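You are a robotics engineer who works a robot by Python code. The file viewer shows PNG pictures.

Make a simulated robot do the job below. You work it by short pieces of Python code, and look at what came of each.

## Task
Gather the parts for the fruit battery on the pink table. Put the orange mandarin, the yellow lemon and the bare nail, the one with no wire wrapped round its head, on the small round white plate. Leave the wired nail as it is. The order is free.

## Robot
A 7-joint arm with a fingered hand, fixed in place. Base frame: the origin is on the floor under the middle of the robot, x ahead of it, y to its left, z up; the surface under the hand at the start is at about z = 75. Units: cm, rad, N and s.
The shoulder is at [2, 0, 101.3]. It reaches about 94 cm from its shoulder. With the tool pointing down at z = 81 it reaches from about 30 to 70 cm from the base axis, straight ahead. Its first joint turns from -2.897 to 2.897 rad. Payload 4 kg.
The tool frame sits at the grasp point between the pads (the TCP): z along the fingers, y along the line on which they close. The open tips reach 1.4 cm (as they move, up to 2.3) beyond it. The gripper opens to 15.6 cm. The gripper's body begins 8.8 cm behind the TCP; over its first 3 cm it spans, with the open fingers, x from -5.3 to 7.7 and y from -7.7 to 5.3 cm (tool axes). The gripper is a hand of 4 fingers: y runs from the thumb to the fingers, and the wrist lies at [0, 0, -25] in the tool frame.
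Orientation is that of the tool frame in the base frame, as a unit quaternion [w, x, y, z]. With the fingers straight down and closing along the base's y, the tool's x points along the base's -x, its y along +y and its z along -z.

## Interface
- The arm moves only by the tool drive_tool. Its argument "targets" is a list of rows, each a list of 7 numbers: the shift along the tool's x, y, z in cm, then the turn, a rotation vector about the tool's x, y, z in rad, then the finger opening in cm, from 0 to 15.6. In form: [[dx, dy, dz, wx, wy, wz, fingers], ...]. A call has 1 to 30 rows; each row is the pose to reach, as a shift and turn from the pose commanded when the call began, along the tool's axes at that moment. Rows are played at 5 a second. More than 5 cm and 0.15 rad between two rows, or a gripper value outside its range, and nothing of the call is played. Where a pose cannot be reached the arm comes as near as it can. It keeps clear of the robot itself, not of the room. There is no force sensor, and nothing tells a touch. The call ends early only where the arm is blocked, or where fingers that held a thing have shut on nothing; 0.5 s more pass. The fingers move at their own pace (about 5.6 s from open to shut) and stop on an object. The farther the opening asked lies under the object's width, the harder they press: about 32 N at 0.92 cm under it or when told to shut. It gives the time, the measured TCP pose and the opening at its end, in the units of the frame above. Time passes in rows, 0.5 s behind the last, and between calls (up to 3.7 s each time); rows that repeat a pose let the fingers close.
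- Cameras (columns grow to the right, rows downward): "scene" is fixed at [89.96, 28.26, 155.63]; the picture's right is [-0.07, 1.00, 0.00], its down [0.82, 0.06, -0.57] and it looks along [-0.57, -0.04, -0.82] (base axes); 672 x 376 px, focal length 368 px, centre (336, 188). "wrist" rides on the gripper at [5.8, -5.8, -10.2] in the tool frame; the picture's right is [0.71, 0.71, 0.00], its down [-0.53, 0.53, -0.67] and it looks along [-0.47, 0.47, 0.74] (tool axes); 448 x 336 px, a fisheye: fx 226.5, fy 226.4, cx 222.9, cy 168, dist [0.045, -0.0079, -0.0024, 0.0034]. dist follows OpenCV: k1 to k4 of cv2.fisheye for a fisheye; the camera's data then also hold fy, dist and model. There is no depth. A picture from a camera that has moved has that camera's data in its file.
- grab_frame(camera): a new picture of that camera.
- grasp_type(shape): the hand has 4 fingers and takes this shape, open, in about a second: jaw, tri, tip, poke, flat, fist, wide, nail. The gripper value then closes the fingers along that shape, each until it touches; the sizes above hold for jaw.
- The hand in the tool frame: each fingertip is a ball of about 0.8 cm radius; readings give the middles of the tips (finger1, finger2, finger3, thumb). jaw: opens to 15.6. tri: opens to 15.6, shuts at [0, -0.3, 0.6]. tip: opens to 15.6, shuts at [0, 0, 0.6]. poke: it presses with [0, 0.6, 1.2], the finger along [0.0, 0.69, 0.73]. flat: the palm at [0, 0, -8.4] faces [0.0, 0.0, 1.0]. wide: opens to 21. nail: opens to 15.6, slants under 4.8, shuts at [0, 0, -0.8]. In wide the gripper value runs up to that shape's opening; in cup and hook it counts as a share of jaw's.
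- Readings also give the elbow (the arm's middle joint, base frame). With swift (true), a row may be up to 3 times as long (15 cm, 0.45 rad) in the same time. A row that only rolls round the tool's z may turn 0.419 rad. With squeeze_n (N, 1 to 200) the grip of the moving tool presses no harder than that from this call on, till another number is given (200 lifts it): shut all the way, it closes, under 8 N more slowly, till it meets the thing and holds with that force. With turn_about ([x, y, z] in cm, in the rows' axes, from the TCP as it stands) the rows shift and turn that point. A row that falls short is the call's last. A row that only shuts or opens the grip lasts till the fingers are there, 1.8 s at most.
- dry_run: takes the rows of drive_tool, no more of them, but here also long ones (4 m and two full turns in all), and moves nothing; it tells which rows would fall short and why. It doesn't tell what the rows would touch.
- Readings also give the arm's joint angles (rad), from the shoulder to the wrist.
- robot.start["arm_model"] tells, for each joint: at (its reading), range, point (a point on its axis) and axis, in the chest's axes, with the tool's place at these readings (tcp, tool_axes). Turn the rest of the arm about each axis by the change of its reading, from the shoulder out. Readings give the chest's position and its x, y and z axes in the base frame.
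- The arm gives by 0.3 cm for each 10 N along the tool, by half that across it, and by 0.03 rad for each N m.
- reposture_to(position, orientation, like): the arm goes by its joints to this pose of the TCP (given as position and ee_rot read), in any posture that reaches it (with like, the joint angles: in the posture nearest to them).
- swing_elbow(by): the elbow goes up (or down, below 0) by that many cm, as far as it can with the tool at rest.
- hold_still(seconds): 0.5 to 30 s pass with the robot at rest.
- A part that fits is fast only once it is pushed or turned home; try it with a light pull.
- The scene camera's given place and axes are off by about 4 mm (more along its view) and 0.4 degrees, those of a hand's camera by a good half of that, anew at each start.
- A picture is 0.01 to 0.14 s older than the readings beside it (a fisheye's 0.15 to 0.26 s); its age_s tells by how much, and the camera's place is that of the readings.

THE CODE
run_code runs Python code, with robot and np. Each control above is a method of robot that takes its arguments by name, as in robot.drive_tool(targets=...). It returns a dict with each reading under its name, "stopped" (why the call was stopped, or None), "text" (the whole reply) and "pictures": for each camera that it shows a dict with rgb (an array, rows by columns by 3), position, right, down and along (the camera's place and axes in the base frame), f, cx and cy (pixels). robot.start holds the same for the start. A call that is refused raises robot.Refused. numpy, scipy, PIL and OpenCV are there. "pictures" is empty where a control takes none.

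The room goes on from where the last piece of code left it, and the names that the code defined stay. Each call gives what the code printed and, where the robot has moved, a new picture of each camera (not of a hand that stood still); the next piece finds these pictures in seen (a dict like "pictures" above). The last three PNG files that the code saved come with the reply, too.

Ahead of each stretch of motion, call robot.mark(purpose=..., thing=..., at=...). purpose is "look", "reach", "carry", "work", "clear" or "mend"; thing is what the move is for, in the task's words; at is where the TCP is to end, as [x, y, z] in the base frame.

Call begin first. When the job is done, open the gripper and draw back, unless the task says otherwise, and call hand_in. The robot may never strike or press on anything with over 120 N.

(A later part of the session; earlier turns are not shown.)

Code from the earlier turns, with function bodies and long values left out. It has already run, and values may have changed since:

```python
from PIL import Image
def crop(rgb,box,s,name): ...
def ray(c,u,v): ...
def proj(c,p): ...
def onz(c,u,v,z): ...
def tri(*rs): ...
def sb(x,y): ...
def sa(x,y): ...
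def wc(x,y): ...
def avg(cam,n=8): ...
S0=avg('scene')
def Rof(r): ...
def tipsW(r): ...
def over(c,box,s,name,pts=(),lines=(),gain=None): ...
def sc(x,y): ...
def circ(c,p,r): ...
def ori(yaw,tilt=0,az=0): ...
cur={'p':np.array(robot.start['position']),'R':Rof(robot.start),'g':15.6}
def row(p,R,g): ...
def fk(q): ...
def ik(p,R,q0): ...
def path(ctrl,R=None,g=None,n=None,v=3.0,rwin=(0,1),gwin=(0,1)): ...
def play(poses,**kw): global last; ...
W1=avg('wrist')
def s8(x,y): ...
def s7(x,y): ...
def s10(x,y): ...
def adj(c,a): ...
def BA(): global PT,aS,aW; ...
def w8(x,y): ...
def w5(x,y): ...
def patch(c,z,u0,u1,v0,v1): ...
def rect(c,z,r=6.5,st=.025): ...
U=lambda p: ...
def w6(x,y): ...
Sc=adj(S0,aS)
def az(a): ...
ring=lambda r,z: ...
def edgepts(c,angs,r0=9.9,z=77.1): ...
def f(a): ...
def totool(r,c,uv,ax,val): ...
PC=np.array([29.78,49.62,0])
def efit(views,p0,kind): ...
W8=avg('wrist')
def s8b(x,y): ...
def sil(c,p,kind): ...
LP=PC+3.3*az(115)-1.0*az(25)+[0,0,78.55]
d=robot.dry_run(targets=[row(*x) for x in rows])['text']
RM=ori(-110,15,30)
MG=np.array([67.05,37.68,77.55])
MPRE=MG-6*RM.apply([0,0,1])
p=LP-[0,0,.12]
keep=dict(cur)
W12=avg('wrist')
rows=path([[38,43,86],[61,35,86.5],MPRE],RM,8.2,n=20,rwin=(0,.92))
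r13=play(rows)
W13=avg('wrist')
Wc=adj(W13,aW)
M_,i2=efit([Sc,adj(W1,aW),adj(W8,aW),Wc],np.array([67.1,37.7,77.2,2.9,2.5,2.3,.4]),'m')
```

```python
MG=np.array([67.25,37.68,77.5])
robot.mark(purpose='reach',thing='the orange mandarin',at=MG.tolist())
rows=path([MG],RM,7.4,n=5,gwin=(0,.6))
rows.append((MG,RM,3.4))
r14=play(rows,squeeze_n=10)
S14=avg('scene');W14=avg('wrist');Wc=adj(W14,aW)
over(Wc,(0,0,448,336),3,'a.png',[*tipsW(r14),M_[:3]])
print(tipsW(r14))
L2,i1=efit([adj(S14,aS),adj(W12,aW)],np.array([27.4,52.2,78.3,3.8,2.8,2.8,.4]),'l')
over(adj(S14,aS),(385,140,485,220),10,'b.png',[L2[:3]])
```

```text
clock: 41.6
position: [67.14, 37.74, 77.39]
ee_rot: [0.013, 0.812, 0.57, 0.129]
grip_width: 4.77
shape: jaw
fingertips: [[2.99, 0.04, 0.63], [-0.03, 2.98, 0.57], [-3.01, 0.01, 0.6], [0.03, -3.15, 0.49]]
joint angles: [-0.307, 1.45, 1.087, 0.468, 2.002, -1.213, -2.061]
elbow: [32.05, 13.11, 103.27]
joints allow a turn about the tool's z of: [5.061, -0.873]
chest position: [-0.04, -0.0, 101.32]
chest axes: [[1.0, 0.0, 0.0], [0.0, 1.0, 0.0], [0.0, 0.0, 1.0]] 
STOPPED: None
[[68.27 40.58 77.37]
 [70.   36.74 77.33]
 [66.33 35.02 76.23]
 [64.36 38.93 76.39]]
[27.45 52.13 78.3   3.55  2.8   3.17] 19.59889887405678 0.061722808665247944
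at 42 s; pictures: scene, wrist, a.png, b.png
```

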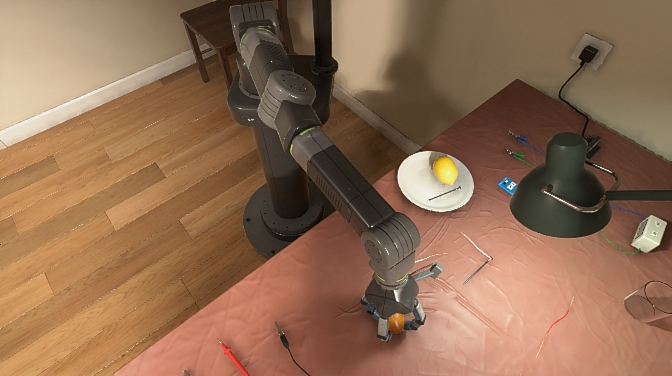

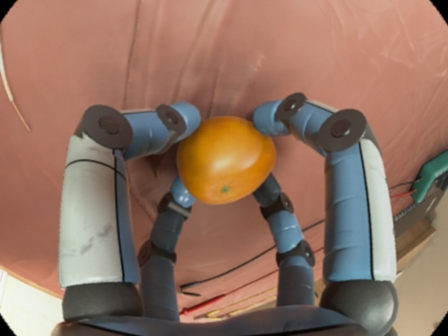

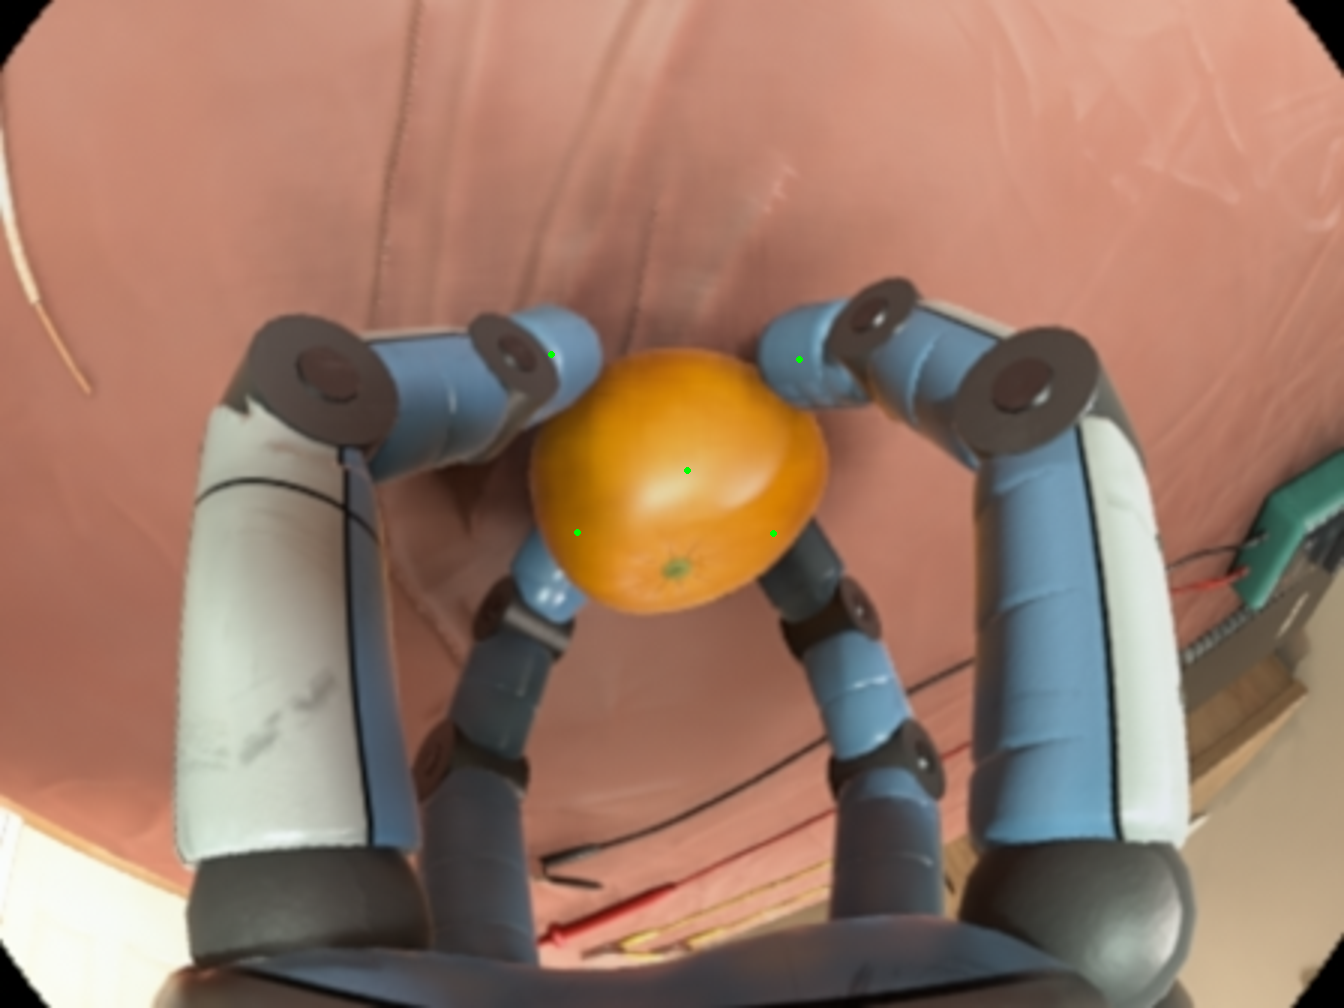

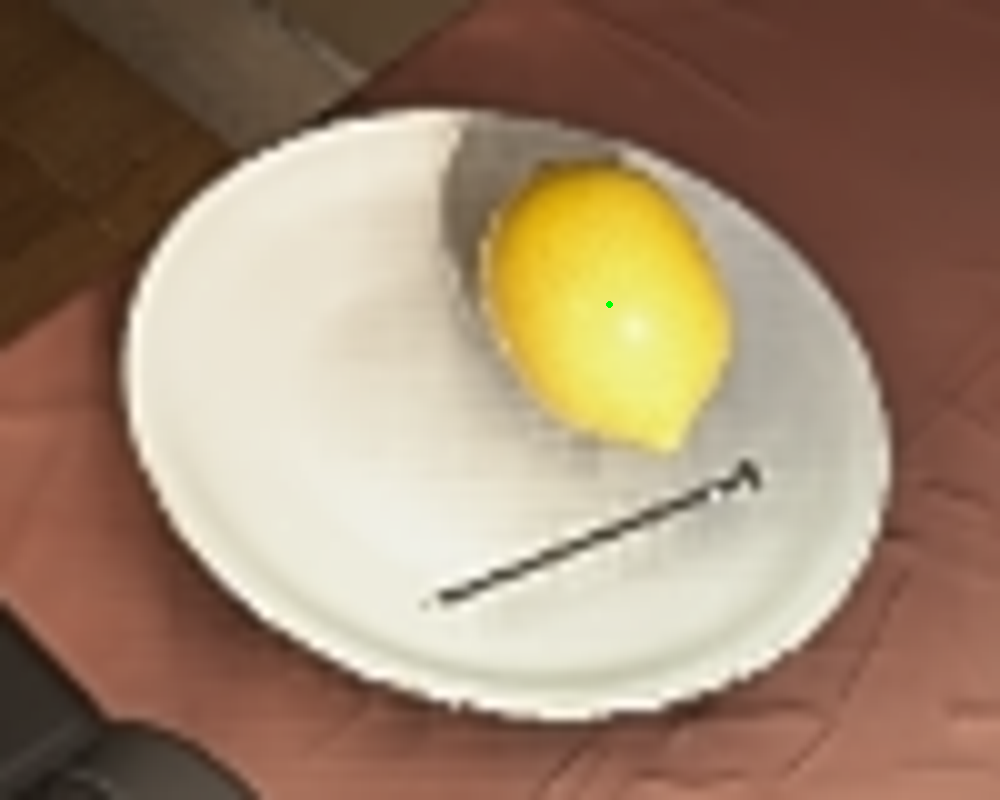

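```python
MP=PC-3.8*az(115)-0.6*az(25)+[0,0,78.1]; RP=ori(-110,8,30)
rows=path([[65.7,36.6,84],[48,38,85.5],[MP[0],MP[1],85],MP],RP,3.4,n=22,rwin=(.3,.85))
d=robot.dry_run(targets=[row(*x) for x in rows])['text'];print(MP,d)
if d.startswith('every'):
    robot.mark(purpose='carry',thing='the orange mandarin',at=MP.tolist())
    r15=play(rows)
    S15=avg('scene');W15=avg('wrist');Wc=adj(W15,aW)
    over(Wc,(0,0,448,336),3,'a.png',[*tipsW(r15)],[ring(9.97,76.9)])
    over(adj(S15,aS),(370,100,520,230),8,'b.png',[],[ring(9.97,76.9)])
```

```text
[30.84 45.92 78.1 ] every row is in reach
fingertips at the last pose, as now bent (base frame): [[31.9, 48.8, 77.8], [33.7, 45.0, 77.8], [29.8, 43.2, 77.2], [27.9, 47.1, 77.4]]
clock: 46.5
position: [30.75, 45.99, 77.98]
ee_rot: [0.006, 0.817, 0.572, 0.068]
grip_width: 4.77
shape: jaw
fingertips: [[2.99, 0.04, 0.63], [-0.03, 2.98, 0.57], [-3.01, 0.01, 0.6], [0.03, -3.15, 0.49]]
joint angles: [-0.272, 0.991, 1.086, 1.7, 2.011, -1.044, -1.044]
elbow: [28.32, 10.76, 117.79]
joints allow a turn about the tool's z of: [4.538, -1.92]
chest position: [-0.04, -0.0, 101.32]
chest axes: [[1.0, 0.0, 0.0], [0.0, 1.0, 0.0], [0.0, 0.0, 1.0]] 
STOPPED: None
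at 47 s; pictures: scene, wrist, a.png, b.png
```

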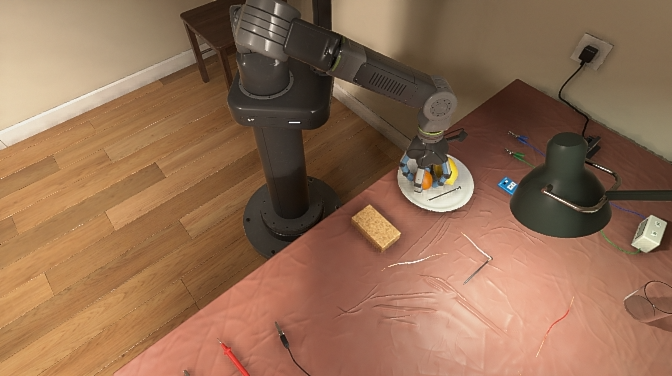

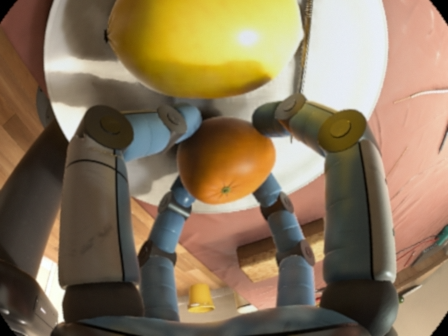

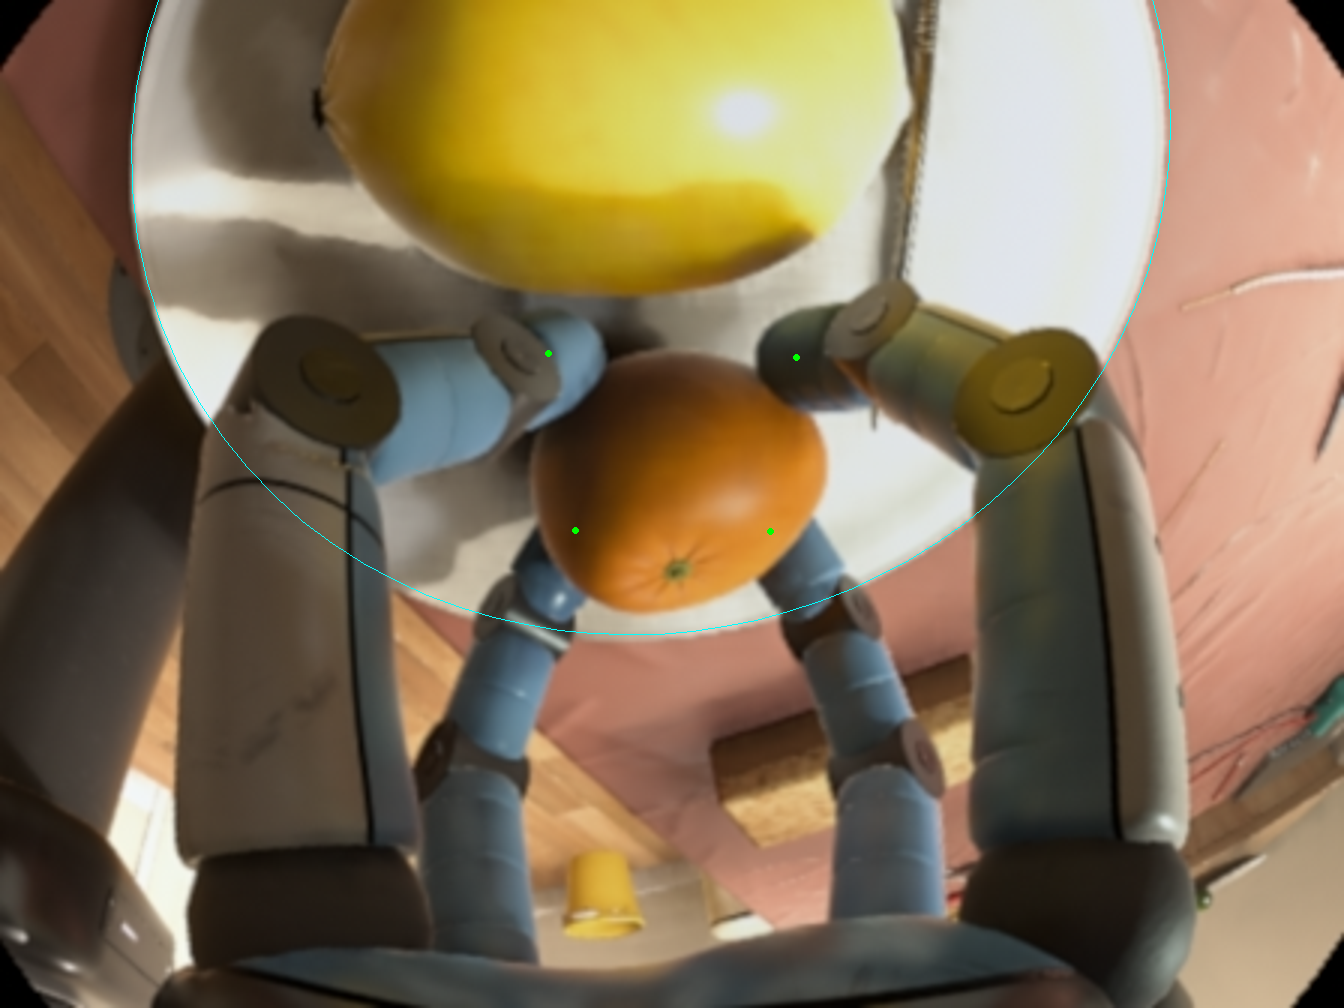

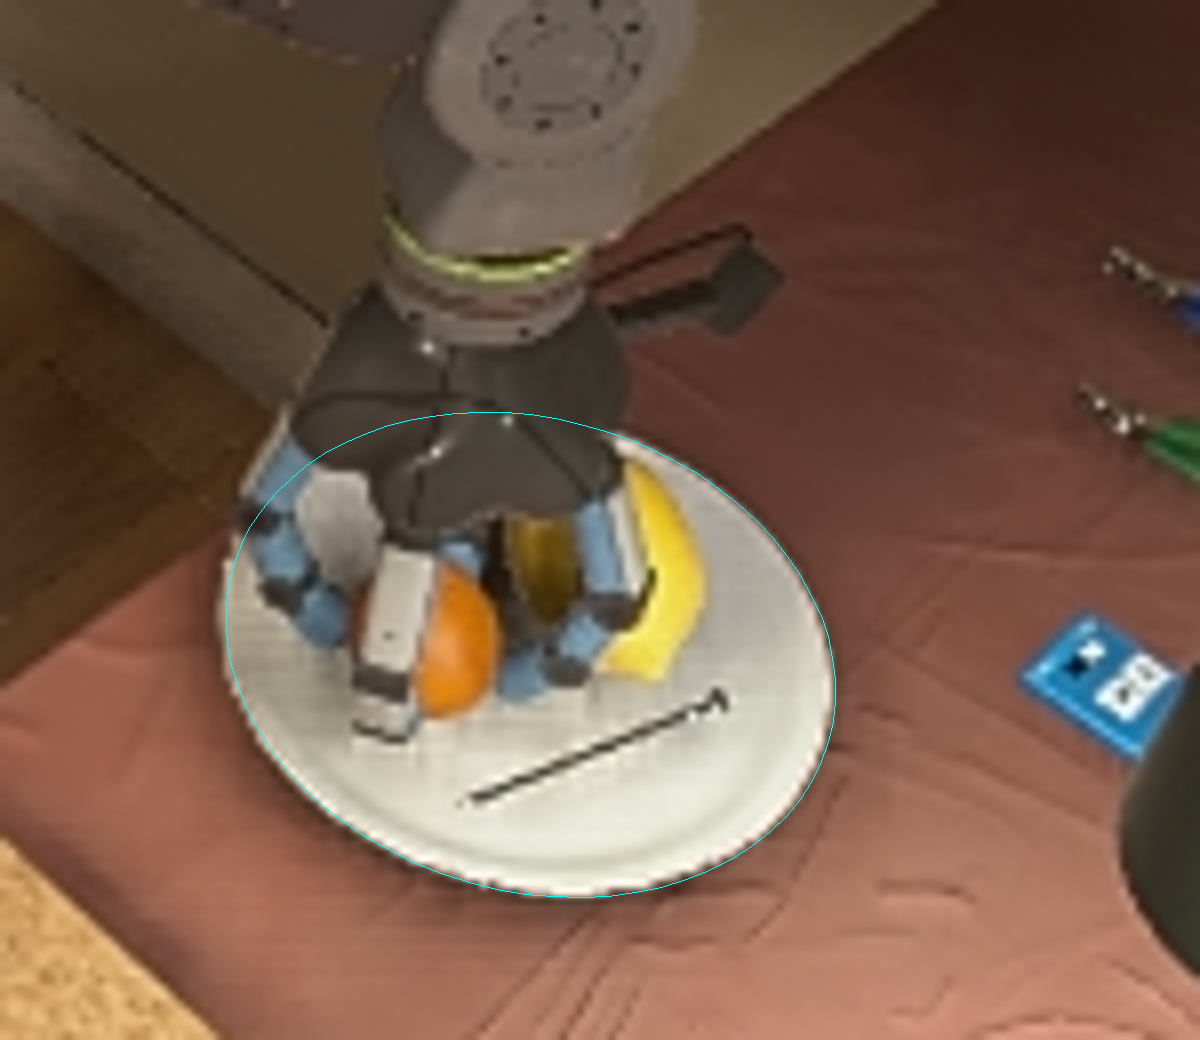

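```python
p=MP-[0,0,.1]
rows=[(p,RP,3.4),(p,RP,6.5)]
keep=dict(cur); cur['p']=p;cur['g']=6.5
zt=RP.apply([0,0,1]); END=np.array([26.5,43.3,97])
rows+=path([p-8*zt,p-13*zt,END],RP,11,n=12,gwin=(.45,1)); cur.update(keep)
print(robot.dry_run(targets=[row(*x) for x in rows])['text'])
robot.mark(purpose='clear',thing='the orange mandarin',at=END.tolist())
r16=play(rows)
S16=avg('scene');W16=avg('wrist');Wc=adj(W16,aW)
over(Wc,(0,0,448,336),3,'a.png')
Image.fromarray(np.hstack([S0['rgb'][120:376,250:672],S16['rgb'][120:376,250:672]])).resize((1688,512),Image.BICUBIC).save('b.png')
over(adj(S16,aS),(385,140,485,220),10,'c.png')
```

```text
every row is in reach
fingertips at the last pose, as now bent (base frame): [[27.6, 46.2, 96.7], [29.4, 42.3, 96.7], [25.5, 40.6, 96.1], [23.6, 44.4, 96.3]]
clock: 50.6
position: [26.49, 43.3, 96.98]
ee_rot: [0.005, 0.817, 0.572, 0.07]
grip_width: 10.69
shape: jaw
fingertips: [[6.17, 0.03, 0.57], [-0.01, 6.15, 0.59], [-6.19, 0.06, 0.6], [0.0, -6.29, 0.58]]
joint angles: [-0.068, 0.7, 1.436, 1.709, 2.307, -1.316, -1.14]
elbow: [23.2, 5.13, 125.98]
joints allow a turn about the tool's z of: [4.363, -2.094]
chest position: [-0.04, -0.0, 101.32]
chest axes: [[1.0, 0.0, 0.0], [0.0, 1.0, 0.0], [0.0, 0.0, 1.0]] 
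STOPPED: None
at 51 s; pictures: scene, wrist, a.png, b.png, c.png
```

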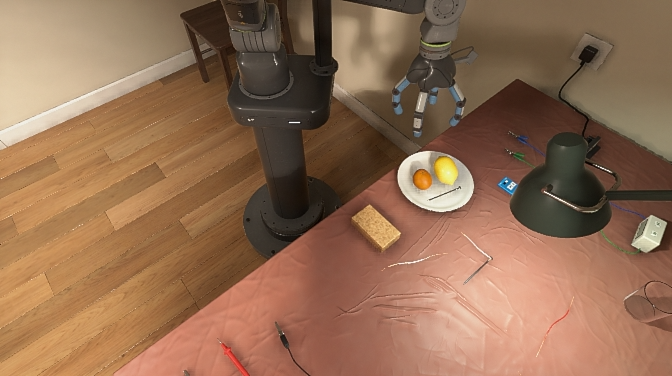

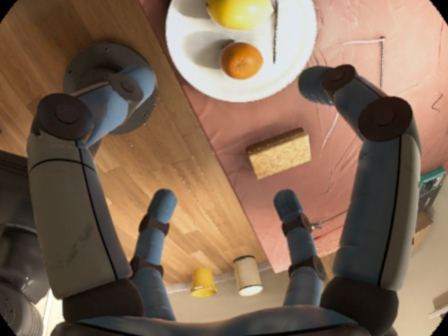

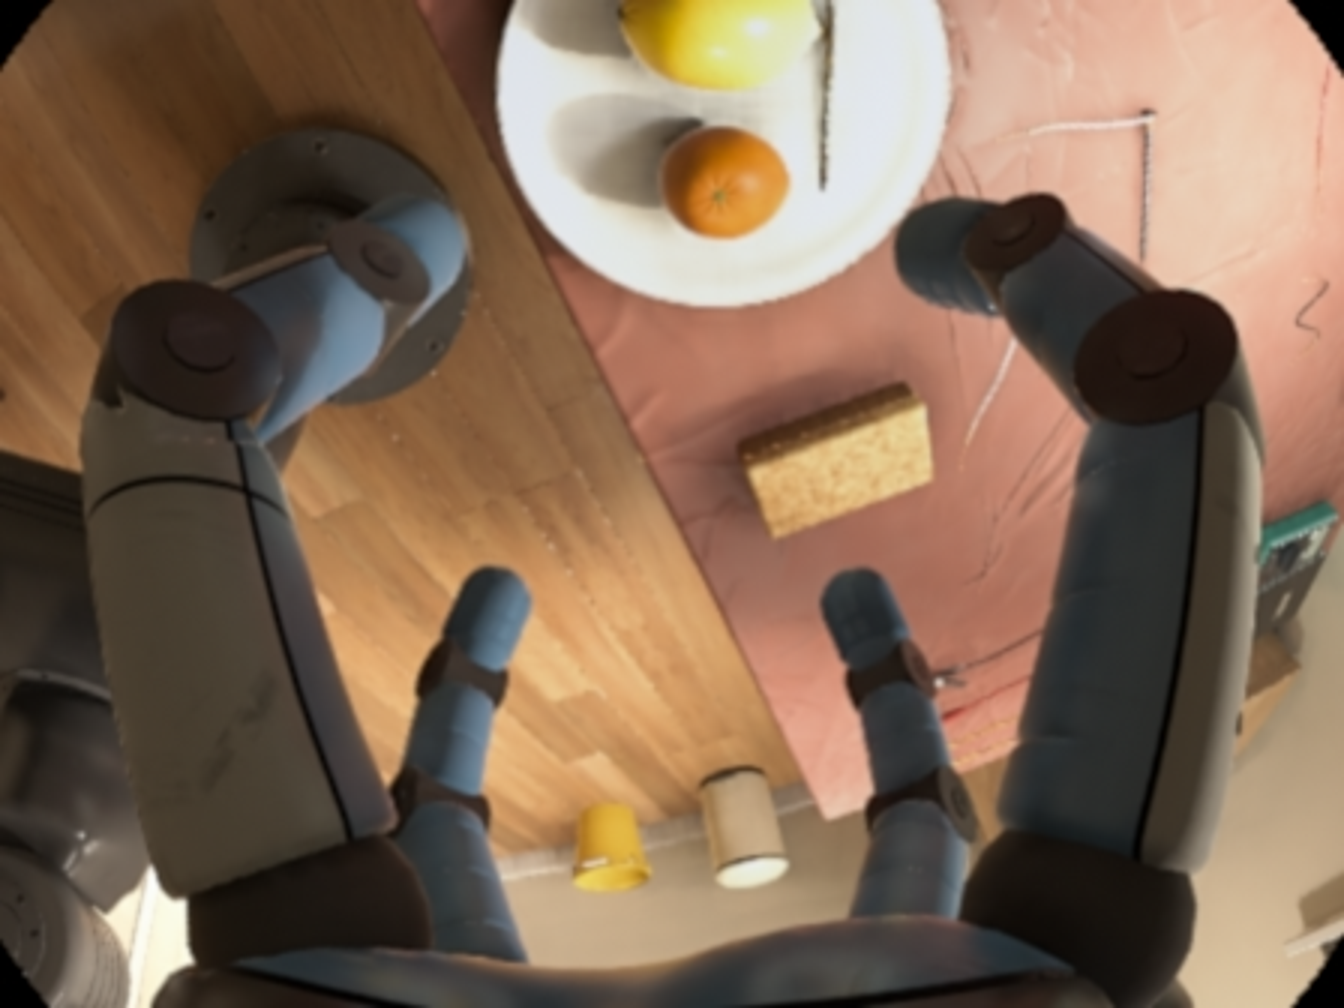

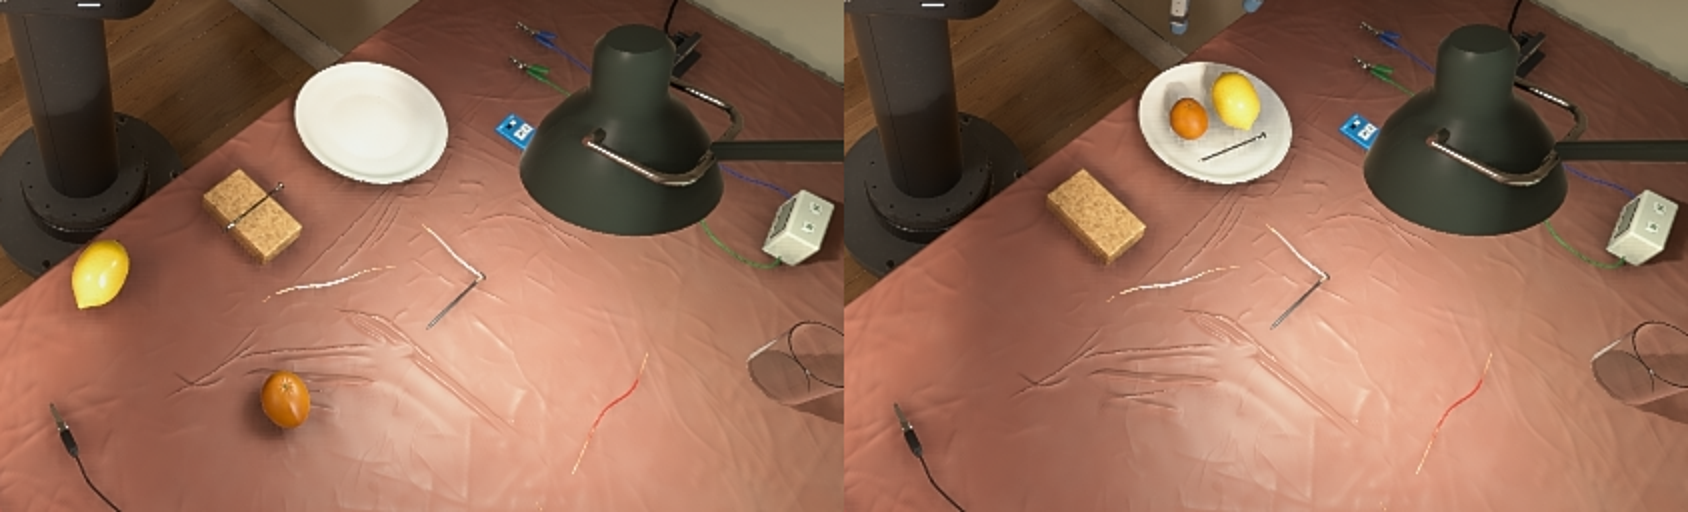

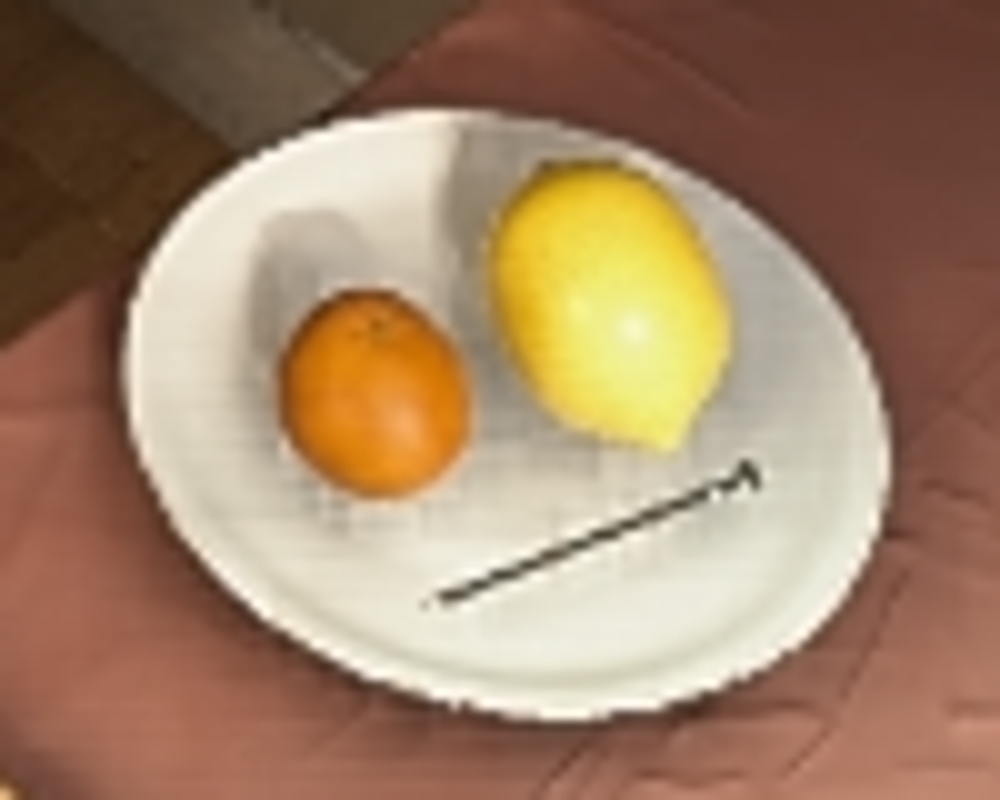

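Request:
hand_in()

```text
Handed in.
```

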